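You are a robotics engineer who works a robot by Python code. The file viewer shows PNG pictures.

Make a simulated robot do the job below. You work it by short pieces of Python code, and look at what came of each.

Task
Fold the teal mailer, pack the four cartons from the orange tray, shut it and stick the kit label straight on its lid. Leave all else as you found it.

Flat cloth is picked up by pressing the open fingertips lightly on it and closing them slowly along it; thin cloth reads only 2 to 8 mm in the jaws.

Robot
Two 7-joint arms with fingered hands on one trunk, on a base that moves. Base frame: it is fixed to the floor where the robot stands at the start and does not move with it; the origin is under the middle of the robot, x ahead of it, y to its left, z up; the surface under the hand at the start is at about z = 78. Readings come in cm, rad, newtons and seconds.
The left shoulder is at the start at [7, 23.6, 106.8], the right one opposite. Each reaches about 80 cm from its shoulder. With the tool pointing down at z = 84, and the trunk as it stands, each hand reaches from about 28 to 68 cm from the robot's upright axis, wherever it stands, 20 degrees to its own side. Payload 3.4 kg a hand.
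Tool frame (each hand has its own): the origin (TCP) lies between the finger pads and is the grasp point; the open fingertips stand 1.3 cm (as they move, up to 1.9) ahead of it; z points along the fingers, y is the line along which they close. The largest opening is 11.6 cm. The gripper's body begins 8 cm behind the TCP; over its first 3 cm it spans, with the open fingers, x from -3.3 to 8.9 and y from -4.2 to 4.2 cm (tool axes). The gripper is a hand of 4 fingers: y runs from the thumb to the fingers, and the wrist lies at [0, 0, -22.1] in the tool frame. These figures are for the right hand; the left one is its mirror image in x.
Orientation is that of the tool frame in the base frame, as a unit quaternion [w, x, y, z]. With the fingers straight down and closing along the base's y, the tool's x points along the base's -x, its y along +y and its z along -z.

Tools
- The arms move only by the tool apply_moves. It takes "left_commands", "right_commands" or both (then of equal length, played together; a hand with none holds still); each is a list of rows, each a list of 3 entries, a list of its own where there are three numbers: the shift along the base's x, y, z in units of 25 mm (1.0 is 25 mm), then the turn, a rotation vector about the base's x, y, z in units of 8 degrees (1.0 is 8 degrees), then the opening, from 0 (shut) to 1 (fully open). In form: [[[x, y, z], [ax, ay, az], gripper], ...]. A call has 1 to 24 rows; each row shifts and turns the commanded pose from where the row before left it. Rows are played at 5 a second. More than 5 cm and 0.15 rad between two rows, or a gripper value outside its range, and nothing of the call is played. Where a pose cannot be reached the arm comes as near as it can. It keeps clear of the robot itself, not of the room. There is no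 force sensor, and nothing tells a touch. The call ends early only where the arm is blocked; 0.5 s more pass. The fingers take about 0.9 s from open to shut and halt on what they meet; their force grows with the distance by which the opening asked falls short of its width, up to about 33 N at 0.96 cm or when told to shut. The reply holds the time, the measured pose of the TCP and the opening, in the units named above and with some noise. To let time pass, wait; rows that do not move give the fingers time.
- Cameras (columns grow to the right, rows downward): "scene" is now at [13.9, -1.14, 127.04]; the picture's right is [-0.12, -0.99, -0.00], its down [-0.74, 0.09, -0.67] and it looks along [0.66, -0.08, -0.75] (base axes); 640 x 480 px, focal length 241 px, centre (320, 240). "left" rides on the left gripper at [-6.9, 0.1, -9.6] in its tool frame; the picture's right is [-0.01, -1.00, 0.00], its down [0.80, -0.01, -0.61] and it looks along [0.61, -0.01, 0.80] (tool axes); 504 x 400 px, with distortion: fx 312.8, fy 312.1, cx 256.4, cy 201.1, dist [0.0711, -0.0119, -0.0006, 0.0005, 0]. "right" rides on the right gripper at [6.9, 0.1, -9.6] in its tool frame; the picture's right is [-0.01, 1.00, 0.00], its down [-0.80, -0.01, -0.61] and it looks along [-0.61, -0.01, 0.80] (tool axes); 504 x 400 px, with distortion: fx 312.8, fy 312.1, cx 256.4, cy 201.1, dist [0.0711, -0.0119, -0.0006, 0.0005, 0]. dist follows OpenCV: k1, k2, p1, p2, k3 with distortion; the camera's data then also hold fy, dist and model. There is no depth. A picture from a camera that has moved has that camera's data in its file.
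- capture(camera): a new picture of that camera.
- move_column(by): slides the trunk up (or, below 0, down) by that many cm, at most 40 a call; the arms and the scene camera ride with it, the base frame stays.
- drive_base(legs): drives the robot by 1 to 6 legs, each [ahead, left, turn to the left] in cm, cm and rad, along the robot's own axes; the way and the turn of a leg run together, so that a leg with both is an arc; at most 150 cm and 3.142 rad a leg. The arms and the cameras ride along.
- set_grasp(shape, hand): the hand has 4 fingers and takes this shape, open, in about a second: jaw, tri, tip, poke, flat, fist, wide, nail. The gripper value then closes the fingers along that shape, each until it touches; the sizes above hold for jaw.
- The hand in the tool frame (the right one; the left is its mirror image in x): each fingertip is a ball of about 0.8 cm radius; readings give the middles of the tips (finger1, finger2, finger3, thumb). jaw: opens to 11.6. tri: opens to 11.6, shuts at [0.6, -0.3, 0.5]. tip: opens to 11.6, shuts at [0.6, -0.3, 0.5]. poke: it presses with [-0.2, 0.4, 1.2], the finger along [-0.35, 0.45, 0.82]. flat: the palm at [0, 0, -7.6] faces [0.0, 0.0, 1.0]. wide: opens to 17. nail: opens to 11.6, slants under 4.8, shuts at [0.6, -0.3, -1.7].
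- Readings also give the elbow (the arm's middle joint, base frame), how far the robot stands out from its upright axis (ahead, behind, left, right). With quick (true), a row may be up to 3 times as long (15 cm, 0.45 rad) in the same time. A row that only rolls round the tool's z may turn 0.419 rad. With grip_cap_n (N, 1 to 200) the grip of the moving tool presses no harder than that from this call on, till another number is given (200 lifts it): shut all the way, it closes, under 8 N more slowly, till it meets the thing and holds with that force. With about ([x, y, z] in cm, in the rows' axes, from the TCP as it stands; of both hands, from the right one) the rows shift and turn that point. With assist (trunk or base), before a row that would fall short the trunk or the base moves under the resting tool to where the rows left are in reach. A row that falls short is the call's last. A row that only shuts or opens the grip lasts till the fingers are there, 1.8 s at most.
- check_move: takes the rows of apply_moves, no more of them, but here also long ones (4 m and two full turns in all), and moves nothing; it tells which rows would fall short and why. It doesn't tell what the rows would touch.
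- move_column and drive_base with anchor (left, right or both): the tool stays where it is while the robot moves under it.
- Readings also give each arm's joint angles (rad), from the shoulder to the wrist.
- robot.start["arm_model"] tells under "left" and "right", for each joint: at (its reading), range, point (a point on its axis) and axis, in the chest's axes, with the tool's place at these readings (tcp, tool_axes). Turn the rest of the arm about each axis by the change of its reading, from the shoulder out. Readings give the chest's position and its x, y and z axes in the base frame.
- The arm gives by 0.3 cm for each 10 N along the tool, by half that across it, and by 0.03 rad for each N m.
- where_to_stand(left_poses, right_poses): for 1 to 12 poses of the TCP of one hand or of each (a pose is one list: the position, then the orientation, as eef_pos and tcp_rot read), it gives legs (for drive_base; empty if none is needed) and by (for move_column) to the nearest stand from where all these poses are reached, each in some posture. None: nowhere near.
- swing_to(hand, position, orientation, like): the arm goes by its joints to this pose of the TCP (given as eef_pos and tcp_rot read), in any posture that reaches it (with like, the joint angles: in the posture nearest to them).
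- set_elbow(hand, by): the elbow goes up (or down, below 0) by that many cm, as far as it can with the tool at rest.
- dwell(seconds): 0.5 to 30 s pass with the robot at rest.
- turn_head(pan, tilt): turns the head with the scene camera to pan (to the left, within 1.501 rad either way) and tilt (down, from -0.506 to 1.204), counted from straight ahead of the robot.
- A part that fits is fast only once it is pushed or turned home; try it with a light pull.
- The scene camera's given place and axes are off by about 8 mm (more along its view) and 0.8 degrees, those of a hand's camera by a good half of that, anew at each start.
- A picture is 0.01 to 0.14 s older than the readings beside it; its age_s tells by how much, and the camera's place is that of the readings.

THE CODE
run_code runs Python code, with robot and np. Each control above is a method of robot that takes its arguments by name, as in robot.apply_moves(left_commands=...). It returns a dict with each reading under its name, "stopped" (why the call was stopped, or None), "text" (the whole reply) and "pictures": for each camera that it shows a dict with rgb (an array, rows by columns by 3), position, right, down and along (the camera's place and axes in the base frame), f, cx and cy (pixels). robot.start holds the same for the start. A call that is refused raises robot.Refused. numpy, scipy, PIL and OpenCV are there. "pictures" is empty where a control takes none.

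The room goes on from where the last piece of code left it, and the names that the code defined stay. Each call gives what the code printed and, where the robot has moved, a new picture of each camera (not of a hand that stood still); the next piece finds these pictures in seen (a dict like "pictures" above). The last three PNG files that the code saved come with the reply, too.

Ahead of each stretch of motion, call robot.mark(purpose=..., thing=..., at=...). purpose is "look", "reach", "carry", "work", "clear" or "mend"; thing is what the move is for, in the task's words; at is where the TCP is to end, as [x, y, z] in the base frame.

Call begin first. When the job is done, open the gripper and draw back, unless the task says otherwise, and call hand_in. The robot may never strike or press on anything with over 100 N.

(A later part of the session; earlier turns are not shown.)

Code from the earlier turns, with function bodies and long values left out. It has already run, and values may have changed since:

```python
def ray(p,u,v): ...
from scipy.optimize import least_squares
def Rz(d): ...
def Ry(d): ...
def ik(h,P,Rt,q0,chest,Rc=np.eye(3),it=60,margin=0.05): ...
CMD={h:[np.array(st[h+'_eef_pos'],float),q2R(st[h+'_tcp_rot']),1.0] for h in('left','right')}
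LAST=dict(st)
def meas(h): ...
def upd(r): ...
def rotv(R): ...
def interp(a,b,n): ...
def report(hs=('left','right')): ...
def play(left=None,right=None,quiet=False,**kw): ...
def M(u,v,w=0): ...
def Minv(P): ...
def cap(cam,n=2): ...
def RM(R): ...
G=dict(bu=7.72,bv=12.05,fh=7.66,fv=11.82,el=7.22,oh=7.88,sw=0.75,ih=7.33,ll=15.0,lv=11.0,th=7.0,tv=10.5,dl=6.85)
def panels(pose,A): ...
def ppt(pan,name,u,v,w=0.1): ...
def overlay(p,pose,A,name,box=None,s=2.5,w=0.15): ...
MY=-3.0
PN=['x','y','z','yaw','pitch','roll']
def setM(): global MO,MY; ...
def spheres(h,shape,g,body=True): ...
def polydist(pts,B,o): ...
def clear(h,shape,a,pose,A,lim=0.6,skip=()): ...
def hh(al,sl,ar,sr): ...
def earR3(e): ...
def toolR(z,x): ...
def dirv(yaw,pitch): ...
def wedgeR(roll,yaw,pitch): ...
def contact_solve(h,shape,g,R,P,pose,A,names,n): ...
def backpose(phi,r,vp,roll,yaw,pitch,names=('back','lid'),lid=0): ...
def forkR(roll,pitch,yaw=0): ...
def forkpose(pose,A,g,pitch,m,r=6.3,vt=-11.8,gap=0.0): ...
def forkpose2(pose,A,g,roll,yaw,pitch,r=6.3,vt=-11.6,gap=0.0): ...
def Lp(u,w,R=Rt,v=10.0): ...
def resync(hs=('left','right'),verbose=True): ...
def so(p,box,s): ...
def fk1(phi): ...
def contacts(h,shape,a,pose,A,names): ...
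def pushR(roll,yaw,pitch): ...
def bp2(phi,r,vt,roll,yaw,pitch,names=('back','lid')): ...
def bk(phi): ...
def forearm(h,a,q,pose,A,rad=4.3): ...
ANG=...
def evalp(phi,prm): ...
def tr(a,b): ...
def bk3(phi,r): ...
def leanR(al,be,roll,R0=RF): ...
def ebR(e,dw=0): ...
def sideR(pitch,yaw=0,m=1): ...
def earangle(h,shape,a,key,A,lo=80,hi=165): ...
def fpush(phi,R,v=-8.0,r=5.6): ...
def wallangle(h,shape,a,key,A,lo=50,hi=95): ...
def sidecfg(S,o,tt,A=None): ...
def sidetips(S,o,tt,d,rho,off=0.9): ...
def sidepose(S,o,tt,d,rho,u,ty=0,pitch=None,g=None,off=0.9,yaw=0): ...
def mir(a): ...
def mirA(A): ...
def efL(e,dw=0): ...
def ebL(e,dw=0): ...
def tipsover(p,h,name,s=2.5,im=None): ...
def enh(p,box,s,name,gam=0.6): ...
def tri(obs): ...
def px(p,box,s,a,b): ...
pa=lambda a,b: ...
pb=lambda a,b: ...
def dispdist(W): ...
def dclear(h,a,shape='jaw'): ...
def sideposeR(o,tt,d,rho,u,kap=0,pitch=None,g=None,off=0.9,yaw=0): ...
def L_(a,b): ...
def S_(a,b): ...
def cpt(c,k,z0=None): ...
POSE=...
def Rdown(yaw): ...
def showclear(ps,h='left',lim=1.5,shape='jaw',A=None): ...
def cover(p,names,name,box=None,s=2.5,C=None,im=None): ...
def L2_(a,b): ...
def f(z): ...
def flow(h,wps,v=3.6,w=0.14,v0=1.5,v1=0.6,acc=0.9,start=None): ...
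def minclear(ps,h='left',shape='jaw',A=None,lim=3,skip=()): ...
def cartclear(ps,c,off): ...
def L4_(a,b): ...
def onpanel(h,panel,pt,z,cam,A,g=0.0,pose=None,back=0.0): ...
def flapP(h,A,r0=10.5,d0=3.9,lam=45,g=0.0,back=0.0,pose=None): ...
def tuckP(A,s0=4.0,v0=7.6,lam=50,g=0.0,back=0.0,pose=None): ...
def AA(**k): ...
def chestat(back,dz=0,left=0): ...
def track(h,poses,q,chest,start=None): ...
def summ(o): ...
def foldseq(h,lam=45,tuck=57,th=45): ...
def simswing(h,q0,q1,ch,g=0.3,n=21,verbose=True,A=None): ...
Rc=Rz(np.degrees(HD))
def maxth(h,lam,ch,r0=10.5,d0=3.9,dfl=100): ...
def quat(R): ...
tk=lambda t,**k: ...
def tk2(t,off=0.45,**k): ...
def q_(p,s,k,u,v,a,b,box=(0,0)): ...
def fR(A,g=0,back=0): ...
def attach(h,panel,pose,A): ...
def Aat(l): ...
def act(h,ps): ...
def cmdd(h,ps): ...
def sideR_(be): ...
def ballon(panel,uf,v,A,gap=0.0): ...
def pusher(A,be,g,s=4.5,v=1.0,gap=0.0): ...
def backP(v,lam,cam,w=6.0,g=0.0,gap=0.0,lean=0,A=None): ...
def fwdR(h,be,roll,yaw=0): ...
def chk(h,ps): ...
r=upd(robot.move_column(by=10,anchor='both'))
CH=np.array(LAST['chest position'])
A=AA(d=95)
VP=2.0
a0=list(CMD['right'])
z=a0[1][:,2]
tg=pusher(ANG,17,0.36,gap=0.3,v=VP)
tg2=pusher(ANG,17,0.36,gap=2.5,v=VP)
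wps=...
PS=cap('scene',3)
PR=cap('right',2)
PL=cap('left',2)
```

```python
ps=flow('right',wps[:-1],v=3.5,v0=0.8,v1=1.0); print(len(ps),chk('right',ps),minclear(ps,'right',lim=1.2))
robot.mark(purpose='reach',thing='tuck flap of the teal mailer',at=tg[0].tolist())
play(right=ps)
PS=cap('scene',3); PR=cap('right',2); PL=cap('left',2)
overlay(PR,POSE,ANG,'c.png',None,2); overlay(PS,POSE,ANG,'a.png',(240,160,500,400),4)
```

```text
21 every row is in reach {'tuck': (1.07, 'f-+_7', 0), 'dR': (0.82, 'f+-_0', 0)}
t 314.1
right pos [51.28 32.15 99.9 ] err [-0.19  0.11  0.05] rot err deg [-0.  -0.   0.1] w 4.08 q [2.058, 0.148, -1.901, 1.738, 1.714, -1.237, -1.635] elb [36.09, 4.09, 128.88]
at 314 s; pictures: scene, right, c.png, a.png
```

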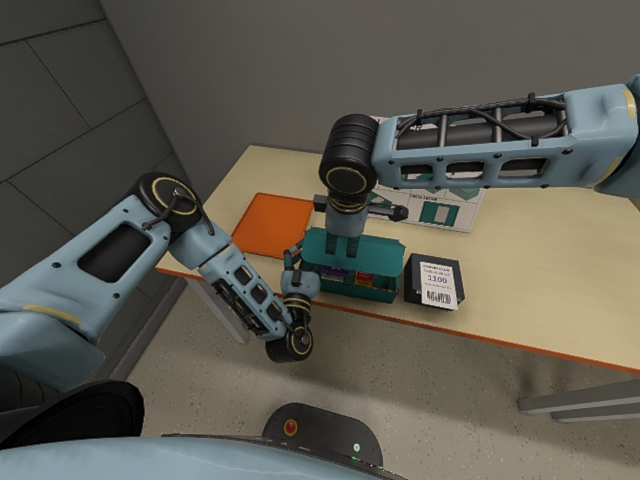

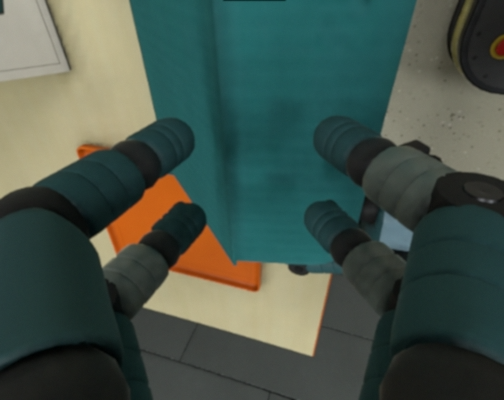

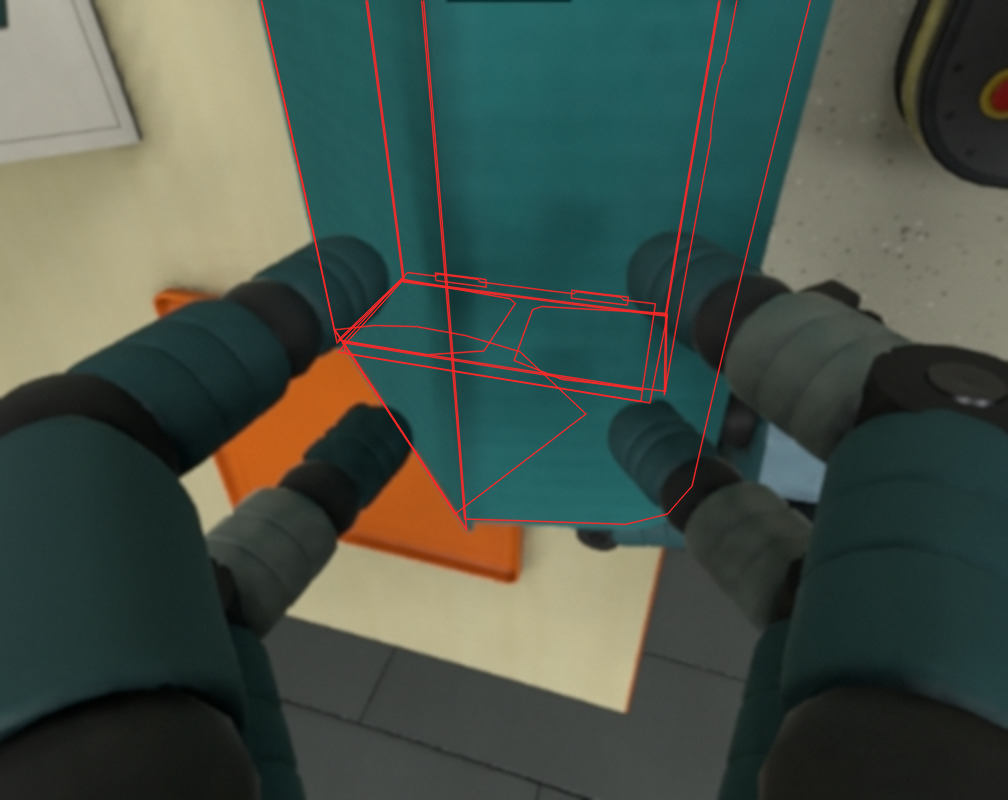

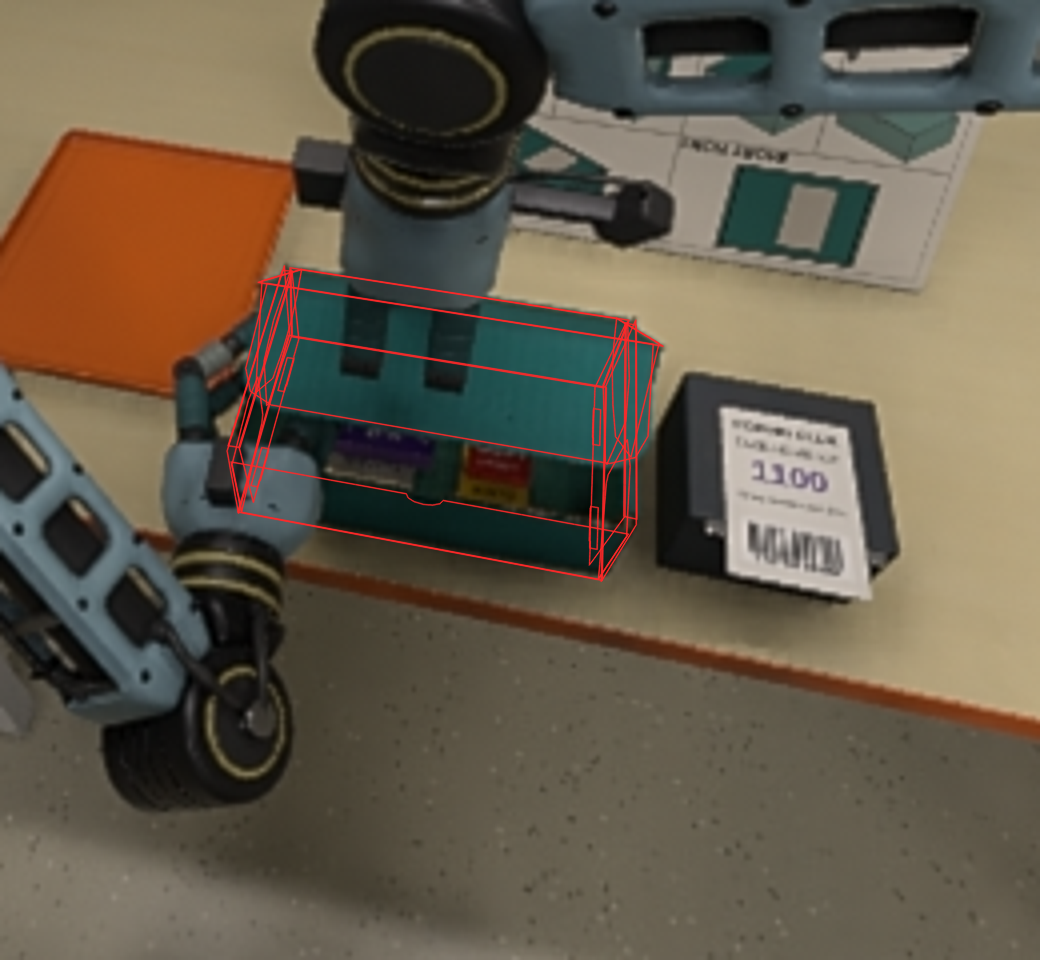

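```python
def linefit(obs,free,pose,A,verbose=True):
    "obs: (pic,panel,(u0,v0),(u1,v1),px,py) pixel lies on that edge; callable ends allowed; free may include 'th'"
    th0=G['th']
    def un(zz):
        po=np.array(pose,float);a=dict(A)
        for n,t in zip(free,zz):
            if n in PN: po[PN.index(n)]=t
            elif n=='th': G['th']=t
            else: a[n]=t
        return po,a
    z0=np.array([pose[PN.index(n)] if n in PN else (G['th'] if n=='th' else A[n]) for n in free],float)
    def f(zz):
        pan=panels(*un(zz)); out=[]
        for p,k,e0,e1,a,b in obs:
            e=[np.array([30.38+G['th'] if q[0]=='tip' else q[0],q[1]],float) for q in(e0,e1)]
            X0,X1=ppt(pan,k,*e[0]),ppt(pan,k,*e[1]); n=np.cross(X0-p['position'],X1-p['position']); n/=np.linalg.norm(n); out.append(ray(p,a,b)@n*p['f'])
        return np.r_[out,(zz-z0)*0.02]
    s=least_squares(f,z0,loss='soft_l1'); po,a=un(s.x); th=G['th']; G['th']=th0
    sd=np.sqrt(np.diag(np.linalg.pinv(s.jac.T@s.jac))); print({n:(round(float(t),2),round(float(e),2)) for n,t,e in zip(free,s.x,sd)},s.fun[:-len(free)].round(1)); return po,a,th
def l_(p,s,k,e0,e1,a,b,box=(0,0)): return (p,k,e0,e1,box[0]+(a+.5)/s-.5,box[1]+(b+.5)/s-.5)
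TIP=(('tip',-9),('tip',9)); CRE=((30.38,-9),(30.38,9)); HIN=((15.38,-9),(15.38,9)); FT=((-15.38,-9),(-15.38,9))
obs=[l_(PR,2,'tuck',*TIP,833,0),l_(PR,2,'tuck',*TIP,764,262),l_(PR,2,'lid',*CRE,421,0),l_(PR,2,'lid',*CRE,468,527),l_(PR,2,'lid',*HIN,260,0),l_(PR,2,'lid',*HIN,313,240),
     l_(PS,4,'tuck',*TIP,300,408,(240,160)),l_(PS,4,'tuck',*TIP,600,460,(240,160)),l_(PS,4,'lid',*HIN,560,306,(240,160)),l_(PS,4,'front',*FT,560,513,(240,160)),l_(PS,4,'front',*FT,350,476,(240,160))]
linefit(obs,['x','lid','tuck','th','back'],POSE,ANG); linefit(obs,['x','lid','tuck'],POSE,ANG)
b0=list(CMD['left']); zb=b0[1][:,2]
bk=backP(VP,38,1,lean=4,gap=0.15,w=5.9); bk2=backP(VP+1.5,38,1,lean=4,gap=1.8,w=8)
w3=[M(-2.0,19,17),fwdR('left',72,18,6),0.2]; mid=interp(w3,bk2,10)
wpsL=[[b0[0]-3.8*zb+Rz(MY)@[0,0.3,-0.2],fwdR('left',87,0,-4),0.25],[M(-7.1,13.8,11.9),fwdR('left',86,0,0),0.22],[M(-6.3,17.6,12.3),fwdR('left',85,0,3),0.2],w3,[M(5,18,20),mid[3][1],0.1],[M(10.5,12,17.5),mid[7][1],0.0],[M(11.8,7,12),bk2[1],0],bk2]
psL=flow('left',wpsL,v=3.5,v0=0.8,v1=1.0,start=[b0[0],b0[1],0.25])
print(len(psL),minclear(psL,'left',lim=1.5),min(hh(a,'jaw',tg,'jaw')[0] for a in psL)); print(chk('left',psL[::2]+[psL[-1],bk]))
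print(clear('left','jaw',bk,POSE,ANG,1.2))
```

```text
{'x': (57.26, 0.2), 'lid': (43.12, 1.72), 'tuck': (52.37, 2.04), 'th': (7.17, 0.08), 'back': (92.57, 1.57)} [ 0.4 -0.4  0.6 -1.2 -0.3  0.1  0.  -0.   0.6  0.1 -0.1]
{'x': (56.72, 0.08), 'lid': (47.53, 0.4), 'tuck': (48.87, 2.3)} [-0.2 -0.9  2.4 -0.  -0.3  0.1 -1.2 -1.2  0.6  2.   1.8]
27 {'tuck': (1.09, 'f++_7', 0), 'oL': (1.23, 'f--_0', 0), 'sL': (1.21, 'f-+_0', 2), 'iL': (1.21, 'f-+_0', 2), 'dL': (0.81, 'f--_0', 0), 'front': (1.39, 'f-+_2', 2)} 2.4
every row is in reach
{'back': (-0.03, 'f++_5'), 'lid': (0.01, 'f++_6')}
at 314 s; pictures: scene
```

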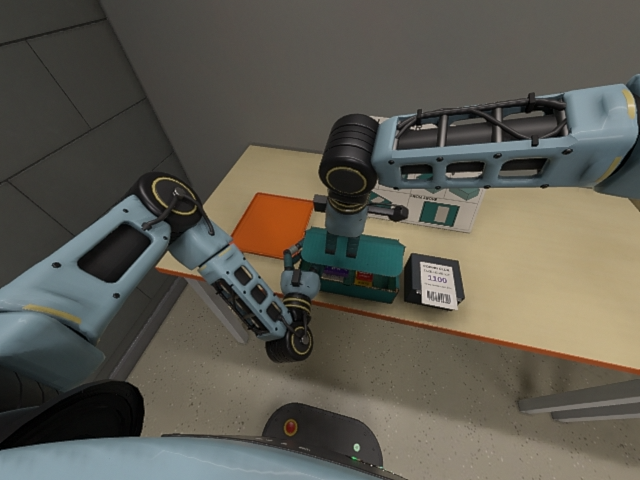

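```python
POSE[0]=57.2; setM(); G['th']=7.15; ANG.update(back=92,lid=43.6,tuck=53,dL=88,dR=88)
tg=pusher(ANG,17,0.36,gap=0.1,v=VP); print(Minv(tg[0]).round(2),clear('right','jaw',tg,POSE,ANG,1.5))
psR=interp(CMD['right'],tg,3); b0=list(CMD['left'])
play(right=psR,left=[b0,b0,b0,[b0[0],b0[1],0.12],[b0[0],b0[1],0.25]])
PS=cap('scene',3); PR=cap('right',2); PL=cap('left',2)
overlay(PR,POSE,ANG,'c.png',None,2); overlay(PL,POSE,ANG,'b.png',None,2); overlay(PS,POSE,ANG,'a.png',(240,160,500,400),4)
```

```text
[-5.24  2.   19.86] {'lid': (1.27, 'f+-_0'), 'tuck': (0.06, 'f++_0')}
t 316.0
left pos [54.45 40.64 90.23] err [-0.01  0.17 -0.04] rot err deg [-0.1  0.  -0. ] w 2.97 q [1.436, 0.333, -2.45, 2.051, -0.283, -2.005, 0.902] elb [41.26, 59.64, 110.95]
right pos [51.98 32.05 97.97] err [-0.07  0.01  0.08] rot err deg [0.1 0.2 0.1] w 4.08 q [2.019, 0.138, -1.927, 1.723, 1.676, -1.211, -1.63] elb [36.23, 4.36, 128.01]
at 316 s; pictures: scene, right, left, c.png, b.png, a.png
```

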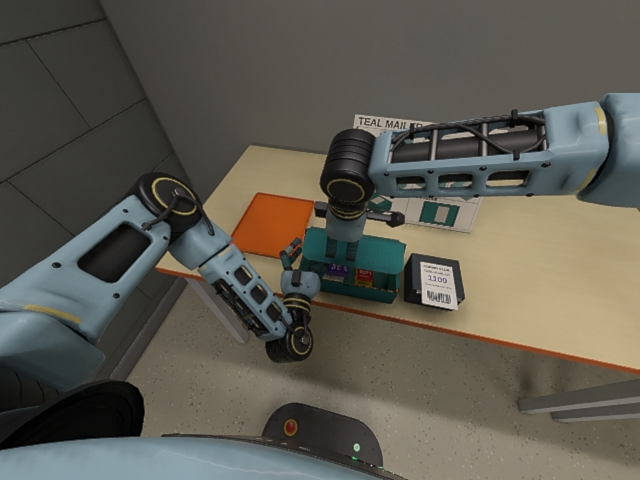

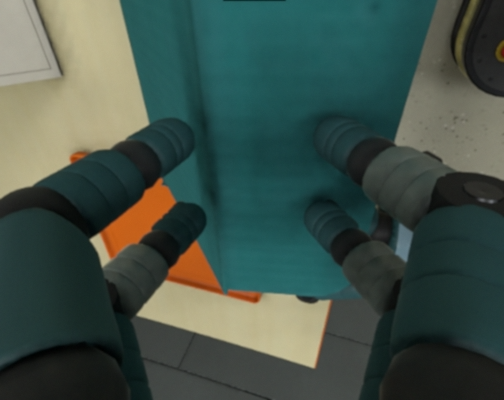

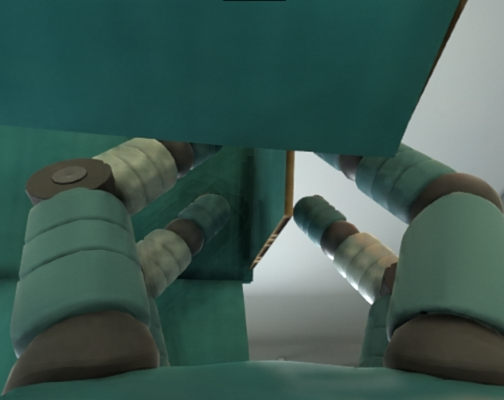

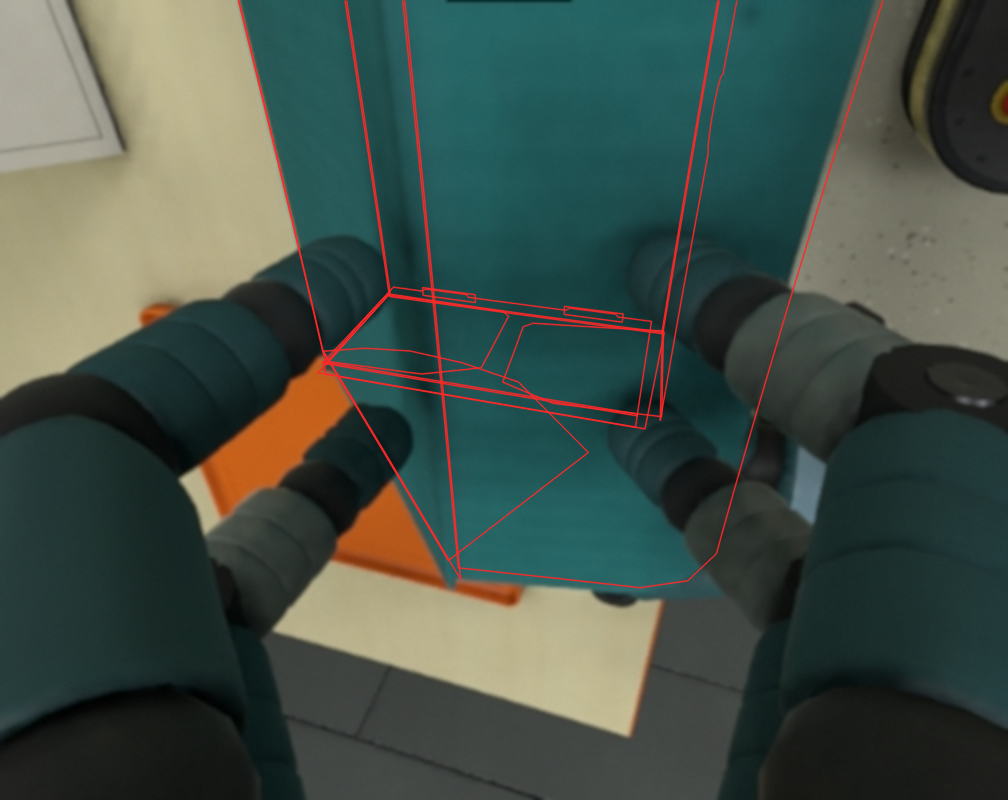

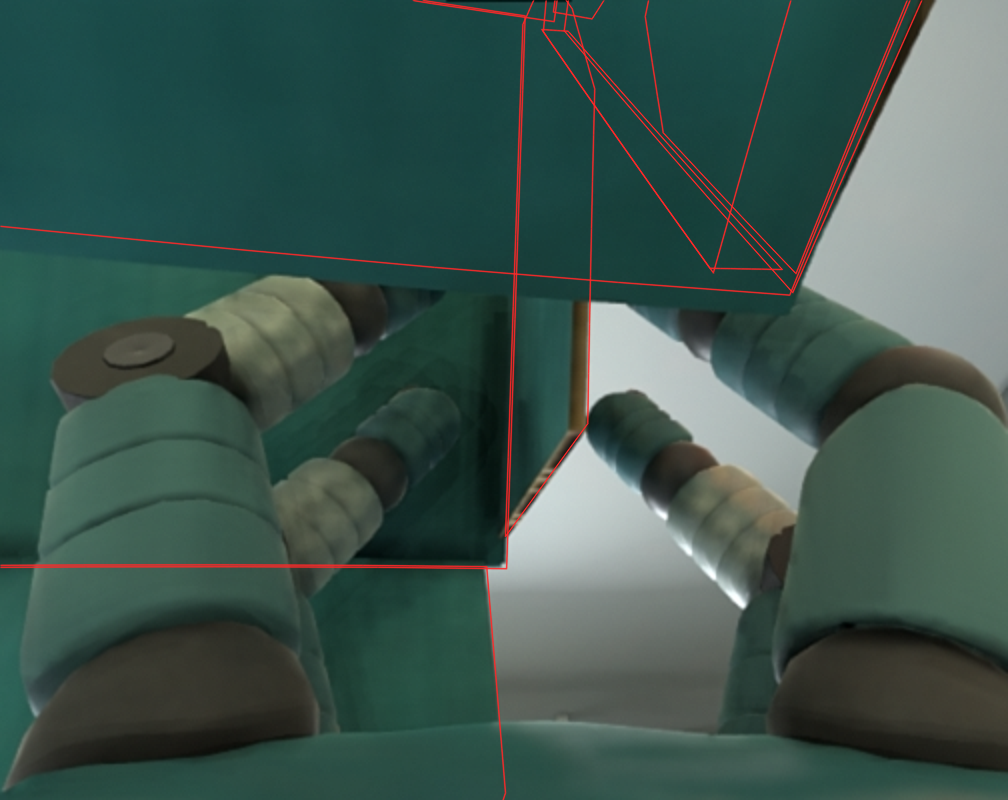

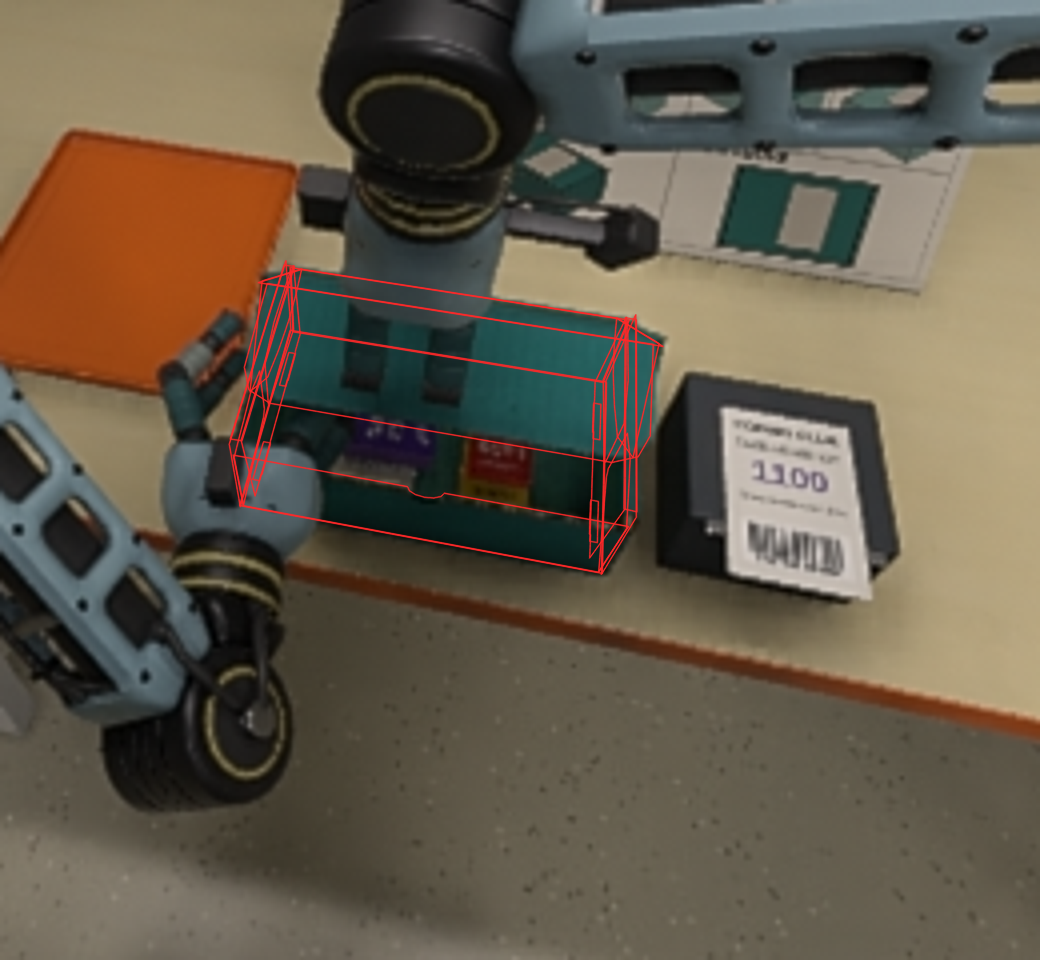

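```python
ANG.update(lid=42.5,tuck=54)
bk=backP(VP,38,1,lean=6,gap=0.15,w=5.9); bk2=backP(VP+0.5,38,1,lean=6,gap=1.2,w=6.6)
mid=interp(w3,bk2,10)
wpsL2=wpsL[:4]+[[M(4.5,18,20),mid[3][1],0.1],[M(10,12,17.5),mid[7][1],0.0],[M(11.3,6.5,11.5),bk2[1],0],bk2]
psL=flow('left',wpsL2,v=3.5,v0=0.8,v1=0.8)
mc=minclear(psL,'left',lim=1.5); print(len(psL),mc,min(hh(a,'jaw',CMD['right'],'jaw')[0] for a in psL)); t=chk('left',psL[:14]+psL[14::2]+[psL[-1],bk]); print(t)
assert 'every' in t and all(v[0]>0.5 for v in mc.values())
robot.mark(purpose='reach',thing='back wall of the teal mailer',at=bk[0].tolist())
play(left=psL)
PS=cap('scene',3); PR=cap('right',2); PL=cap('left',2)
overlay(PR,POSE,ANG,'c.png',None,2); overlay(PL,POSE,ANG,'b.png',None,2); overlay(PS,POSE,ANG,'a.png',(240,160,500,400),4)
```

```text
28 {'oL': (1.23, 'f--_0', 0), 'sL': (1.23, 'f--_0', 0), 'iL': (1.32, 'f-+_0', 2), 'dL': (0.44, 'f--_0', 0), 'front': (1.41, 'f-+_1', 2), 'back': (1.08, 'f++_0', 26), 'lid': (1.09, 'f++_2', 26)} 2.5
left hand would fall short: row 21, 22 (row 21: the arm is stretched; short by 0.8 cm and 0.0 rad; another posture of the arm reaches the last pose; with assist the robot
Traceback (most recent call last):
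  File "code195", line 7, in <module>
    assert 'every' in t and all(v[0]>0.5 for v in mc.values())
           ^^^^^^^^^^^^^^^^^^^^^^^^^^^^^^^^^^^^^^^^^^^^^^^^^^^
AssertionError
at 316 s; pictures: scene
```

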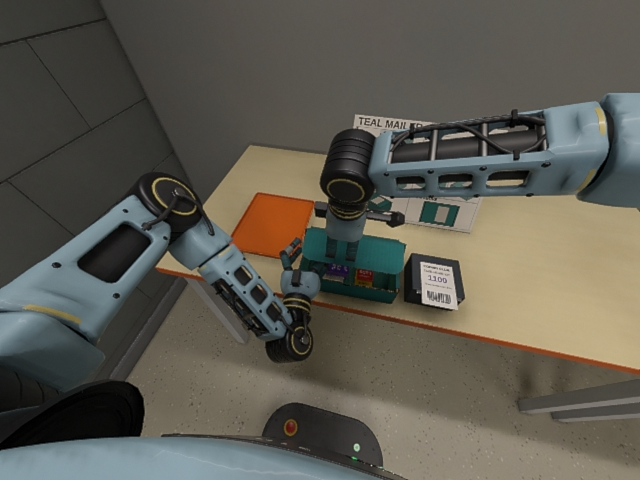

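```python
def touch(h,a,direction,A,names,gap=0.0):
    "shift pose along direction until the hand just touches the named panels"
    a=[a[0].copy(),a[1],a[2]]; c,r,lab=spheres(h,'jaw',a[2]); pan=panels(POSE,A)
    for _ in range(30):
        W=a[0]+c@a[1].T; d=min((polydist(W,*pan[k])-r).min() for k in names)-gap
        if abs(d)<0.01: break
        a[0]=a[0]+np.array(direction)*d*0.8
    return a
UB=Rz(MY)@[-1,0,0]
for lam,lean in[(38,3),(32,2),(38,1)]:
    bk=touch('left',backP(VP+0.8,lam,1,lean=lean,gap=1.0,w=5.9),UB,ANG,['back','lid'],0.1)
    bk2=[bk[0]+Rz(MY)@[0.9,0.3,0.6],RM(Ry(-2))@Rz(-MY)@bk[1],0]
    mid=interp(w3,bk2,10)
    wpsL2=wpsL[:4]+[[M(4.5,18,20),mid[3][1],0.1],[M(10,12,17.5),mid[7][1],0.0],[M(11.4,6.8,11.5),bk2[1],0],bk2]
    psL=flow('left',wpsL2,v=3.5,v0=0.8,v1=0.8); mc=minclear(psL[2:],'left',lim=1.5); t=chk('left',psL[:14]+psL[14::2]+[psL[-1],bk])
    print(lam,lean,Minv(bk[0]).round(2),contacts('left','jaw',bk,POSE,ANG,['back','lid']),len(psL),mc,t)
    if 'every' in t: break
```

```text
38 3 [10.55  3.05  6.28] [('back', 'f++_5', [14.5, 8.3]), ('lid', 'f++_6', [14.5, 8.7])] 28 {'front': (1.41, 'f-+_1', 0), 'sL': (1.31, 'f-+_0', 0), 'iL': (1.31, 'f-+_0', 0), 'dL': (1.13, 'f++_0', 0), 'back': (1.0, 'f++_5', 25), 'lid': (1.04, 'f++_5', 25)} every row is in reach
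at 316 s; pictures: scene
```

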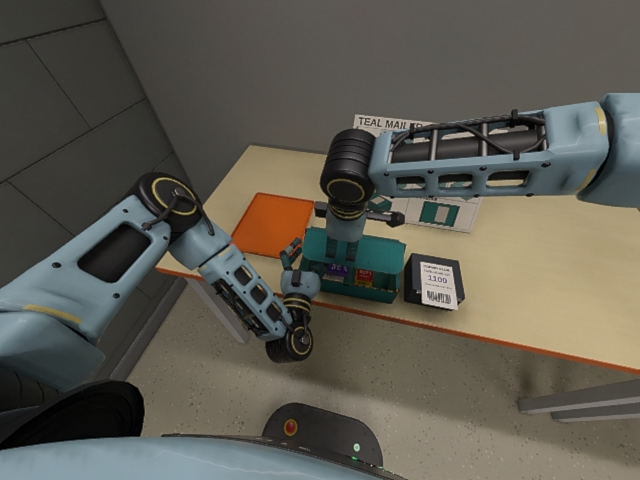

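```python
for vv,lam,lean,yw in[(0.6,38,2,-1.5),(0.6,38,2,0),(0.8,42,1.5,0)]:
    a=backP(vv,lam,1,lean=lean,gap=1.0,w=5.9); a[1]=Rz(yw)@a[1]
    bk=touch('left',a,UB,ANG,['back','lid'],0.1)
    bk2=[bk[0]+Rz(MY)@[0.8,0.4,0.8],Rz(1.5)@RM(Ry(-1.5))@Rz(-MY)@bk[1],0]
    mid=interp(w3,bk2,10)
    wpsL2=wpsL[:4]+[[M(4.5,18,20),mid[3][1],0.1],[M(10,11.5,17.5),mid[7][1],0.0],[M(11.4,5.5,11.5),bk2[1],0],bk2]
    psL=flow('left',wpsL2,v=3.5,v0=0.8,v1=0.8); mc=minclear(psL[2:],'left',lim=1.5); t=chk('left',psL[:14]+psL[14::2]+[psL[-1],bk])
    print(vv,lam,lean,Minv(bk[0]).round(2),contacts('left','jaw',bk,POSE,ANG,['back','lid']),len(psL),mc,min(hh(a,'jaw',CMD['right'],'jaw')[0] for a in psL),t)
    if 'every' in t: break
assert 'every' in t and all(v[0]>0.5 for v in mc.values())
robot.mark(purpose='reach',thing='back wall of the teal mailer',at=bk[0].tolist())
play(left=psL)
PS=cap('scene',3); PR=cap('right',2); PL=cap('left',2)
overlay(PR,POSE,ANG,'c.png',None,2); overlay(PL,POSE,ANG,'b.png',None,2); overlay(PS,POSE,ANG,'a.png',(240,160,500,400),4)
```

```text
0.6 38 2 [10.47  0.85  6.31] [('back', 'f++_0', [13.1, 1.2]), ('lid', 'f+-_1', [14.4, -0.0])] 28 {'front': (1.41, 'f-+_1', 0), 'sL': (1.29, 'f-+_0', 0), 'iL': (1.29, 'f-+_0', 0), 'dL': (1.12, 'f++_0', 0), 'back': (0.83, 'f++_5', 25), 'lid': (0.83, 'f++_5', 25)} 2.5 every row is in reach
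t 323.1
left pos [68.47 30.64 84.99] err [-0.04  0.11 -0.15] rot err deg [-0.3 -0.1 -0.1] w 0.01 q [1.346, 0.215, -1.667, 0.621, -0.904, 1.094, -1.377] elb [41.6, 55.67, 110.49]
at 323 s; pictures: scene, left, c.png, b.png, a.png
```

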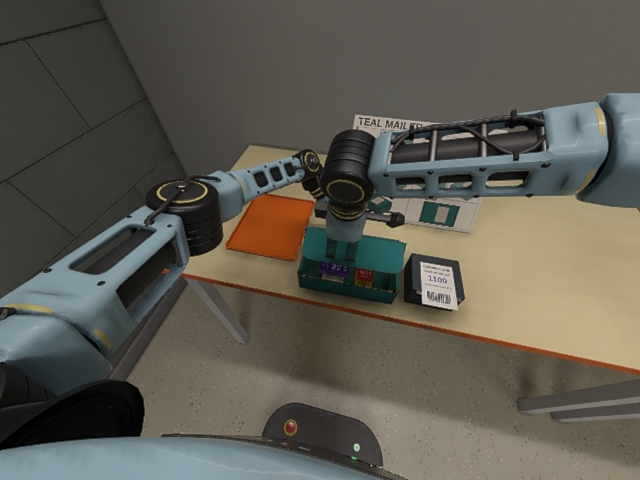

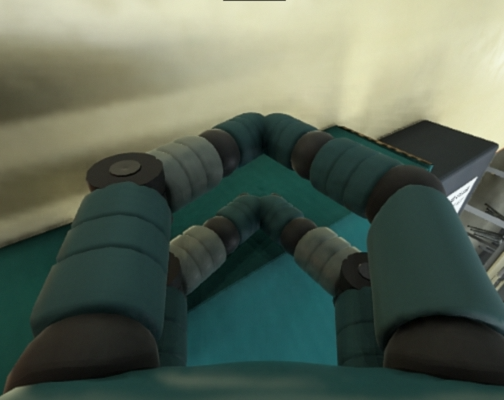

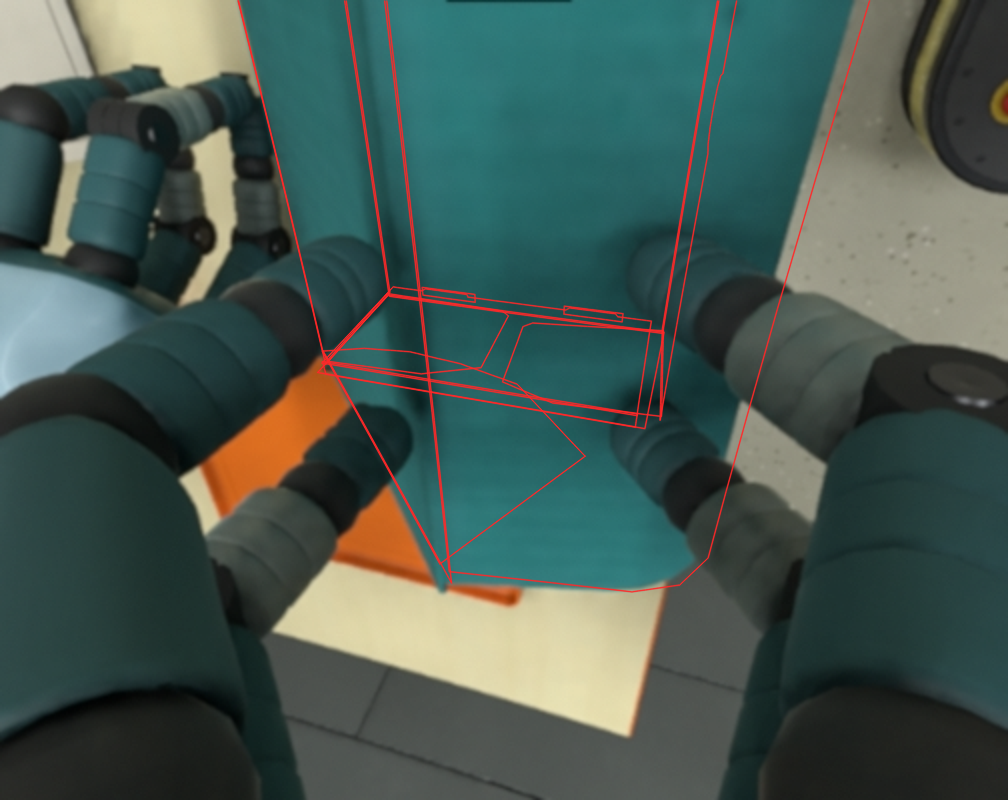

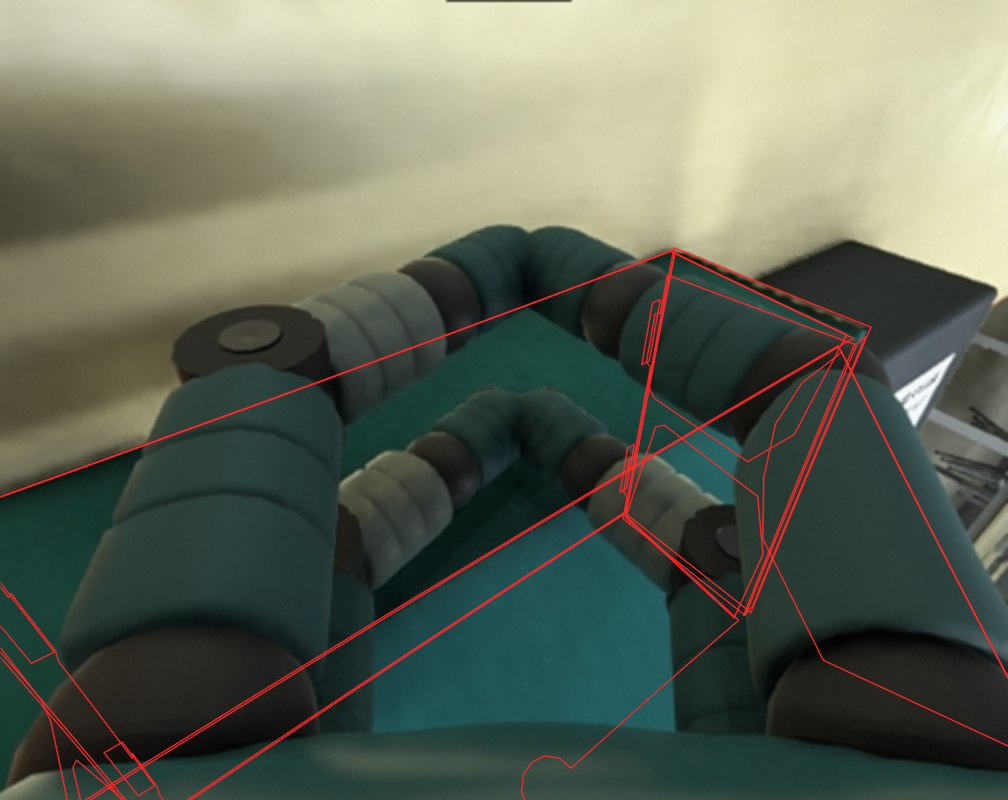

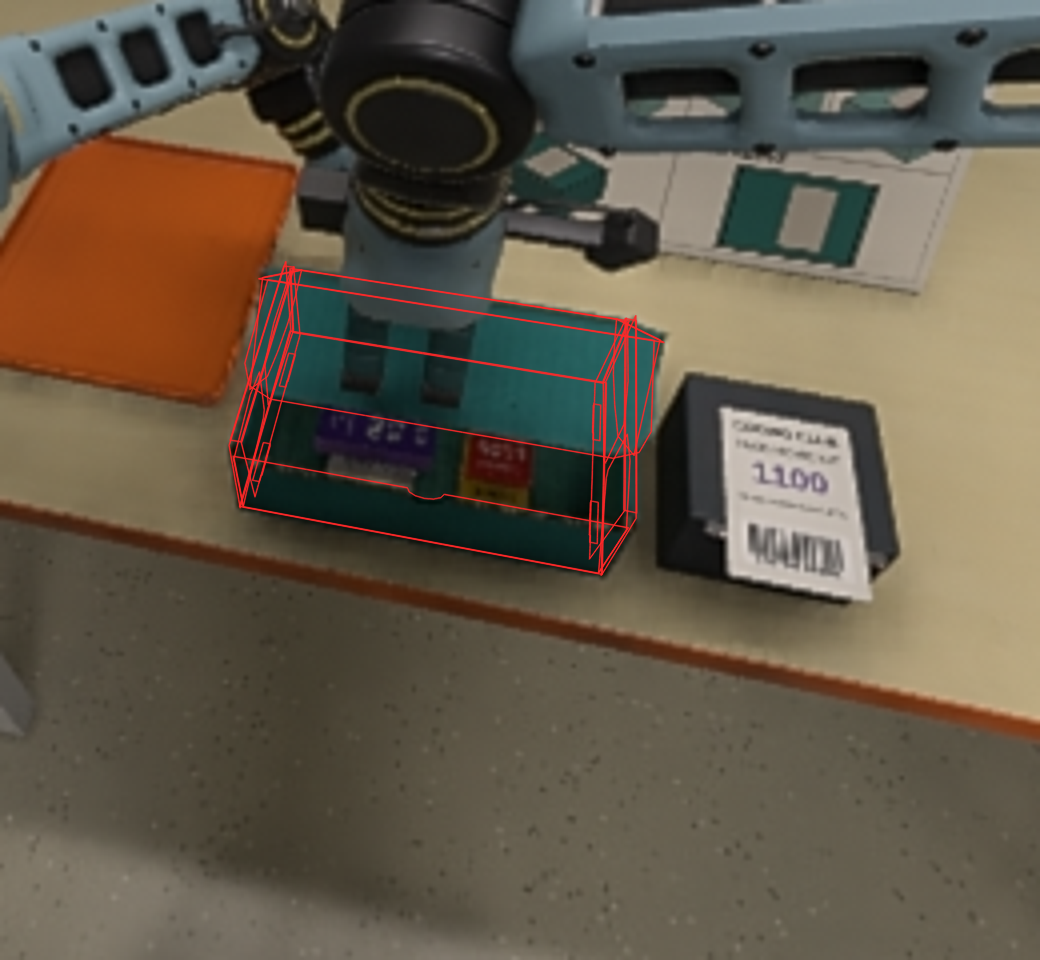

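```python
def Ath(th,tau,back=92): return AA(back=back,lid=th-(back-90),tuck=tau)
def corner(th,tau,s,fg,g=0.36,back=92,v=None):
    "near tips on the tuck at s, far tips fg above the lid"
    A=Ath(th,tau,back); B=panels(POSE,A)['lid'][0]; best=None
    for be in np.arange(5,70,0.5):
        a=pusher(A,be,g,s=s,v=VP if v is None else v); yf=np.sign((Rz(-MY)@a[1])[0,1])*(11.6*g/2+0.8); c=a[0]+a[1]@[0,yf,0.5]
        d=-((c-B[:3,3])@B[:3,2]-0.1)-0.87
        if best is None or abs(d-fg)<best[0]: best=(abs(d-fg),a,be,((c-B[:3,3])@B[:3,:3])[0]-15.38)
    return best[1],best[2],round(best[3],1)
key=np.array([(43.5,58,4.5,0.8),(48,70,4.35,0.7),(52.5,85,4.2,0.55),(55.5,98,4.1,0.4),(57,110,4.0,0.25)])
tt=np.linspace(0,4,13)[1:]; K=np.array([np.interp(tt,range(5),key[:,j]) for j in range(4)]).T
psR=[]
for k in K:
    a,be,rf=corner(*k); psR.append(a); A=Ath(k[0],k[1]); print(k.round(1),be,rf,Minv(a[0]).round(1),'tip',Minv(ppt(panels(POSE,A),'tuck',30.38+G['th'],0)).round(1)[[0,2]],clear('right','jaw',a,POSE,A,0.5))
print(Minv(CMD['right'][0]).round(1),np.degrees(np.linalg.norm(rotv(psR[0][1]@CMD['right'][1].T))))
bk0=[bk[0]+UB*0.15,bk[1],0.0]
print(chk('right',psR),chk('left',[bk0]))
```

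```text
[45.  62.   4.4  0.8] 18.0 15.2 [-5.1  2.  19.3] tip [-10.   16.3] {'tuck': (-0.04, 'f++_0')}
[46.5 66.   4.4  0.7] 22.5 15.2 [-5.3  2.  18.8] tip [-10.   15.3] {'tuck': (-0.04, 'f++_0')}
[48.  70.   4.4  0.7] 26.0 15.1 [-5.6  2.  18.2] tip [-10.   14.4] {'tuck': (-0.04, 'f++_0')}
[49.5 75.   4.3  0.6] 69.0 18.9 [-7.4  2.  18.7] tip [-9.8 13.4] {'tuck': (-0.04, 'f-+_0')}
[51.  80.   4.2  0.6] 68.5 18.3 [-7.4  2.  17.9] tip [-9.6 12.5] {'tuck': (-0.04, 'f++_0')}
[52.5 85.   4.2  0.6] 69.5 17.9 [-7.4  2.  17.3] tip [-9.3 11.6] {'tuck': (-0.04, 'f++_0')}
[53.5 89.3  4.2  0.5] 36.5 14.2 [-5.8  2.  16. ] tip [-8.9 11. ] {'lid': (0.46, 'f--_0'), 'tuck': (-0.04, 'f++_0')}
[54.5 93.7  4.1  0.5] 36.5 13.8 [-5.7  2.  15.5] tip [-8.5 10.4] {'lid': (0.4, 'f--_0'), 'tuck': (-0.04, 'f++_0')}
[55.5 98.   4.1  0.4] 36.0 13.4 [-5.5  2.  15.1] tip [-8.1  9.9] {'lid': (0.35, 'f--_0'), 'tuck': (-0.04, 'f++_0')}
[ 56.  102.    4.1   0.4] 34.5 12.9 [-5.2  2.  14.7] tip [-7.7  9.5] {'lid': (0.31, 'f+-_0'), 'tuck': (-0.04, 'f-+_0')}
[ 56.5 106.    4.    0.3] 33.0 12.4 [-4.9  2.  14.4] tip [-7.2  9.2] {'lid': (0.27, 'f--_0'), 'tuck': (-0.04, 'f-+_0')}
[ 57.  110.    4.    0.2] 30.5 11.9 [-4.6  2.  14.1] tip [-6.7  9. ] {'lid': (0.2, 'f--_0'), 'tuck': (-0.04, 'f-+_0')}
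[-5.2  2.  19.9] 0.9999999999999952
every row is in reach every row is in reach
at 323 s; pictures: scene
```

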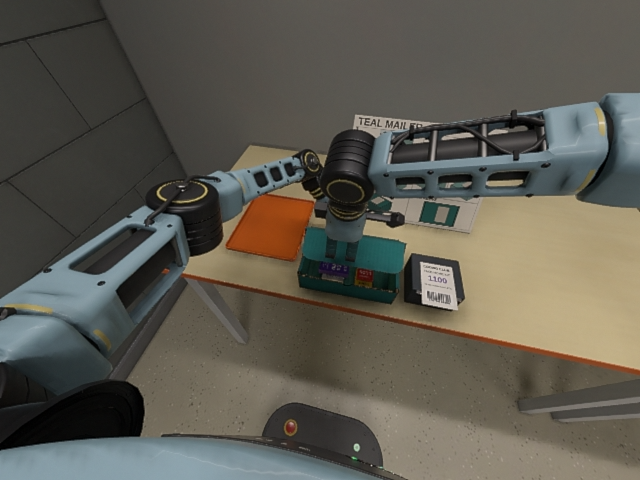

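```python
key=np.array([(43.5,58,4.5,17),(48,70,4.35,22),(52.5,85,4.2,27),(55.5,98,4.05,31),(57,110,3.9,34)])
K=np.array([np.interp(tt,range(5),key[:,j]) for j in range(4)]).T
psR=[pusher(Ath(k[0],k[1]),k[3],0.36,s=k[2],v=VP) for k in K]
print([clear('right','jaw',a,POSE,Ath(k[0],k[1]),1.5).get('lid') for a,k in zip(psR,K)])
robot.mark(purpose='work',thing='tuck flap and lid of the teal mailer',at=psR[-1][0].tolist())
play(left=interp(CMD['left'],bk0,2),right=[list(CMD['right'])]+psR); print(LAST['right_fingertips'],LAST['left_fingertips'])
PS=cap('scene',3); PR=cap('right',2); PL=cap('left',2); A=Ath(57,106)
overlay(PR,POSE,A,'c.png',None,2); overlay(PS,POSE,A,'a.png',(270,200,430,330),6.5); enh(PS,(270,200,430,330),6.5,'b.png')
```

```text
[(0.77, 'f--_0'), (0.61, 'f--_0'), (0.49, 'f--_0'), (0.36, 'f--_0'), (0.26, 'f--_0'), (0.2, 'f--_0'), (0.18, 'f--_0'), (0.18, 'f+-_0'), (0.21, 'f+-_0'), (0.27, 'f+-_0'), (0.35, 'f--_0'), (0.44, 'f+-_0')]
t 326.3
left pos [67.57 30.18 84.32] err [ 0.02  0.   -0.02] rot err deg [-0.2  0.2 -0.1] w 0.01 q [1.333, 0.185, -1.665, 0.581, -0.897, 1.134, -1.396] elb [41.49, 54.78, 110.25]
right pos [52.48 32.26 92.49] err [-0.08  0.25  0.11] rot err deg [-0.3  0.1  0.1] w 4.18 q [2.026, 0.028, -2.11, 1.897, 1.229, -1.1, -1.178] elb [36.9, 6.95, 127.38]
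[[1.94, 2.93, 0.42], [-1.93, 2.81, 0.37], [-1.88, -2.86, 0.36], [1.89, -2.93, 0.46]] [[-1.84, 0.44, 0.42], [1.88, 0.51, 0.47], [1.94, -0.39, 0.43], [-1.93, -0.42, 0.26]]
at 326 s; pictures: scene, right, left, c.png, a.png, b.png
```

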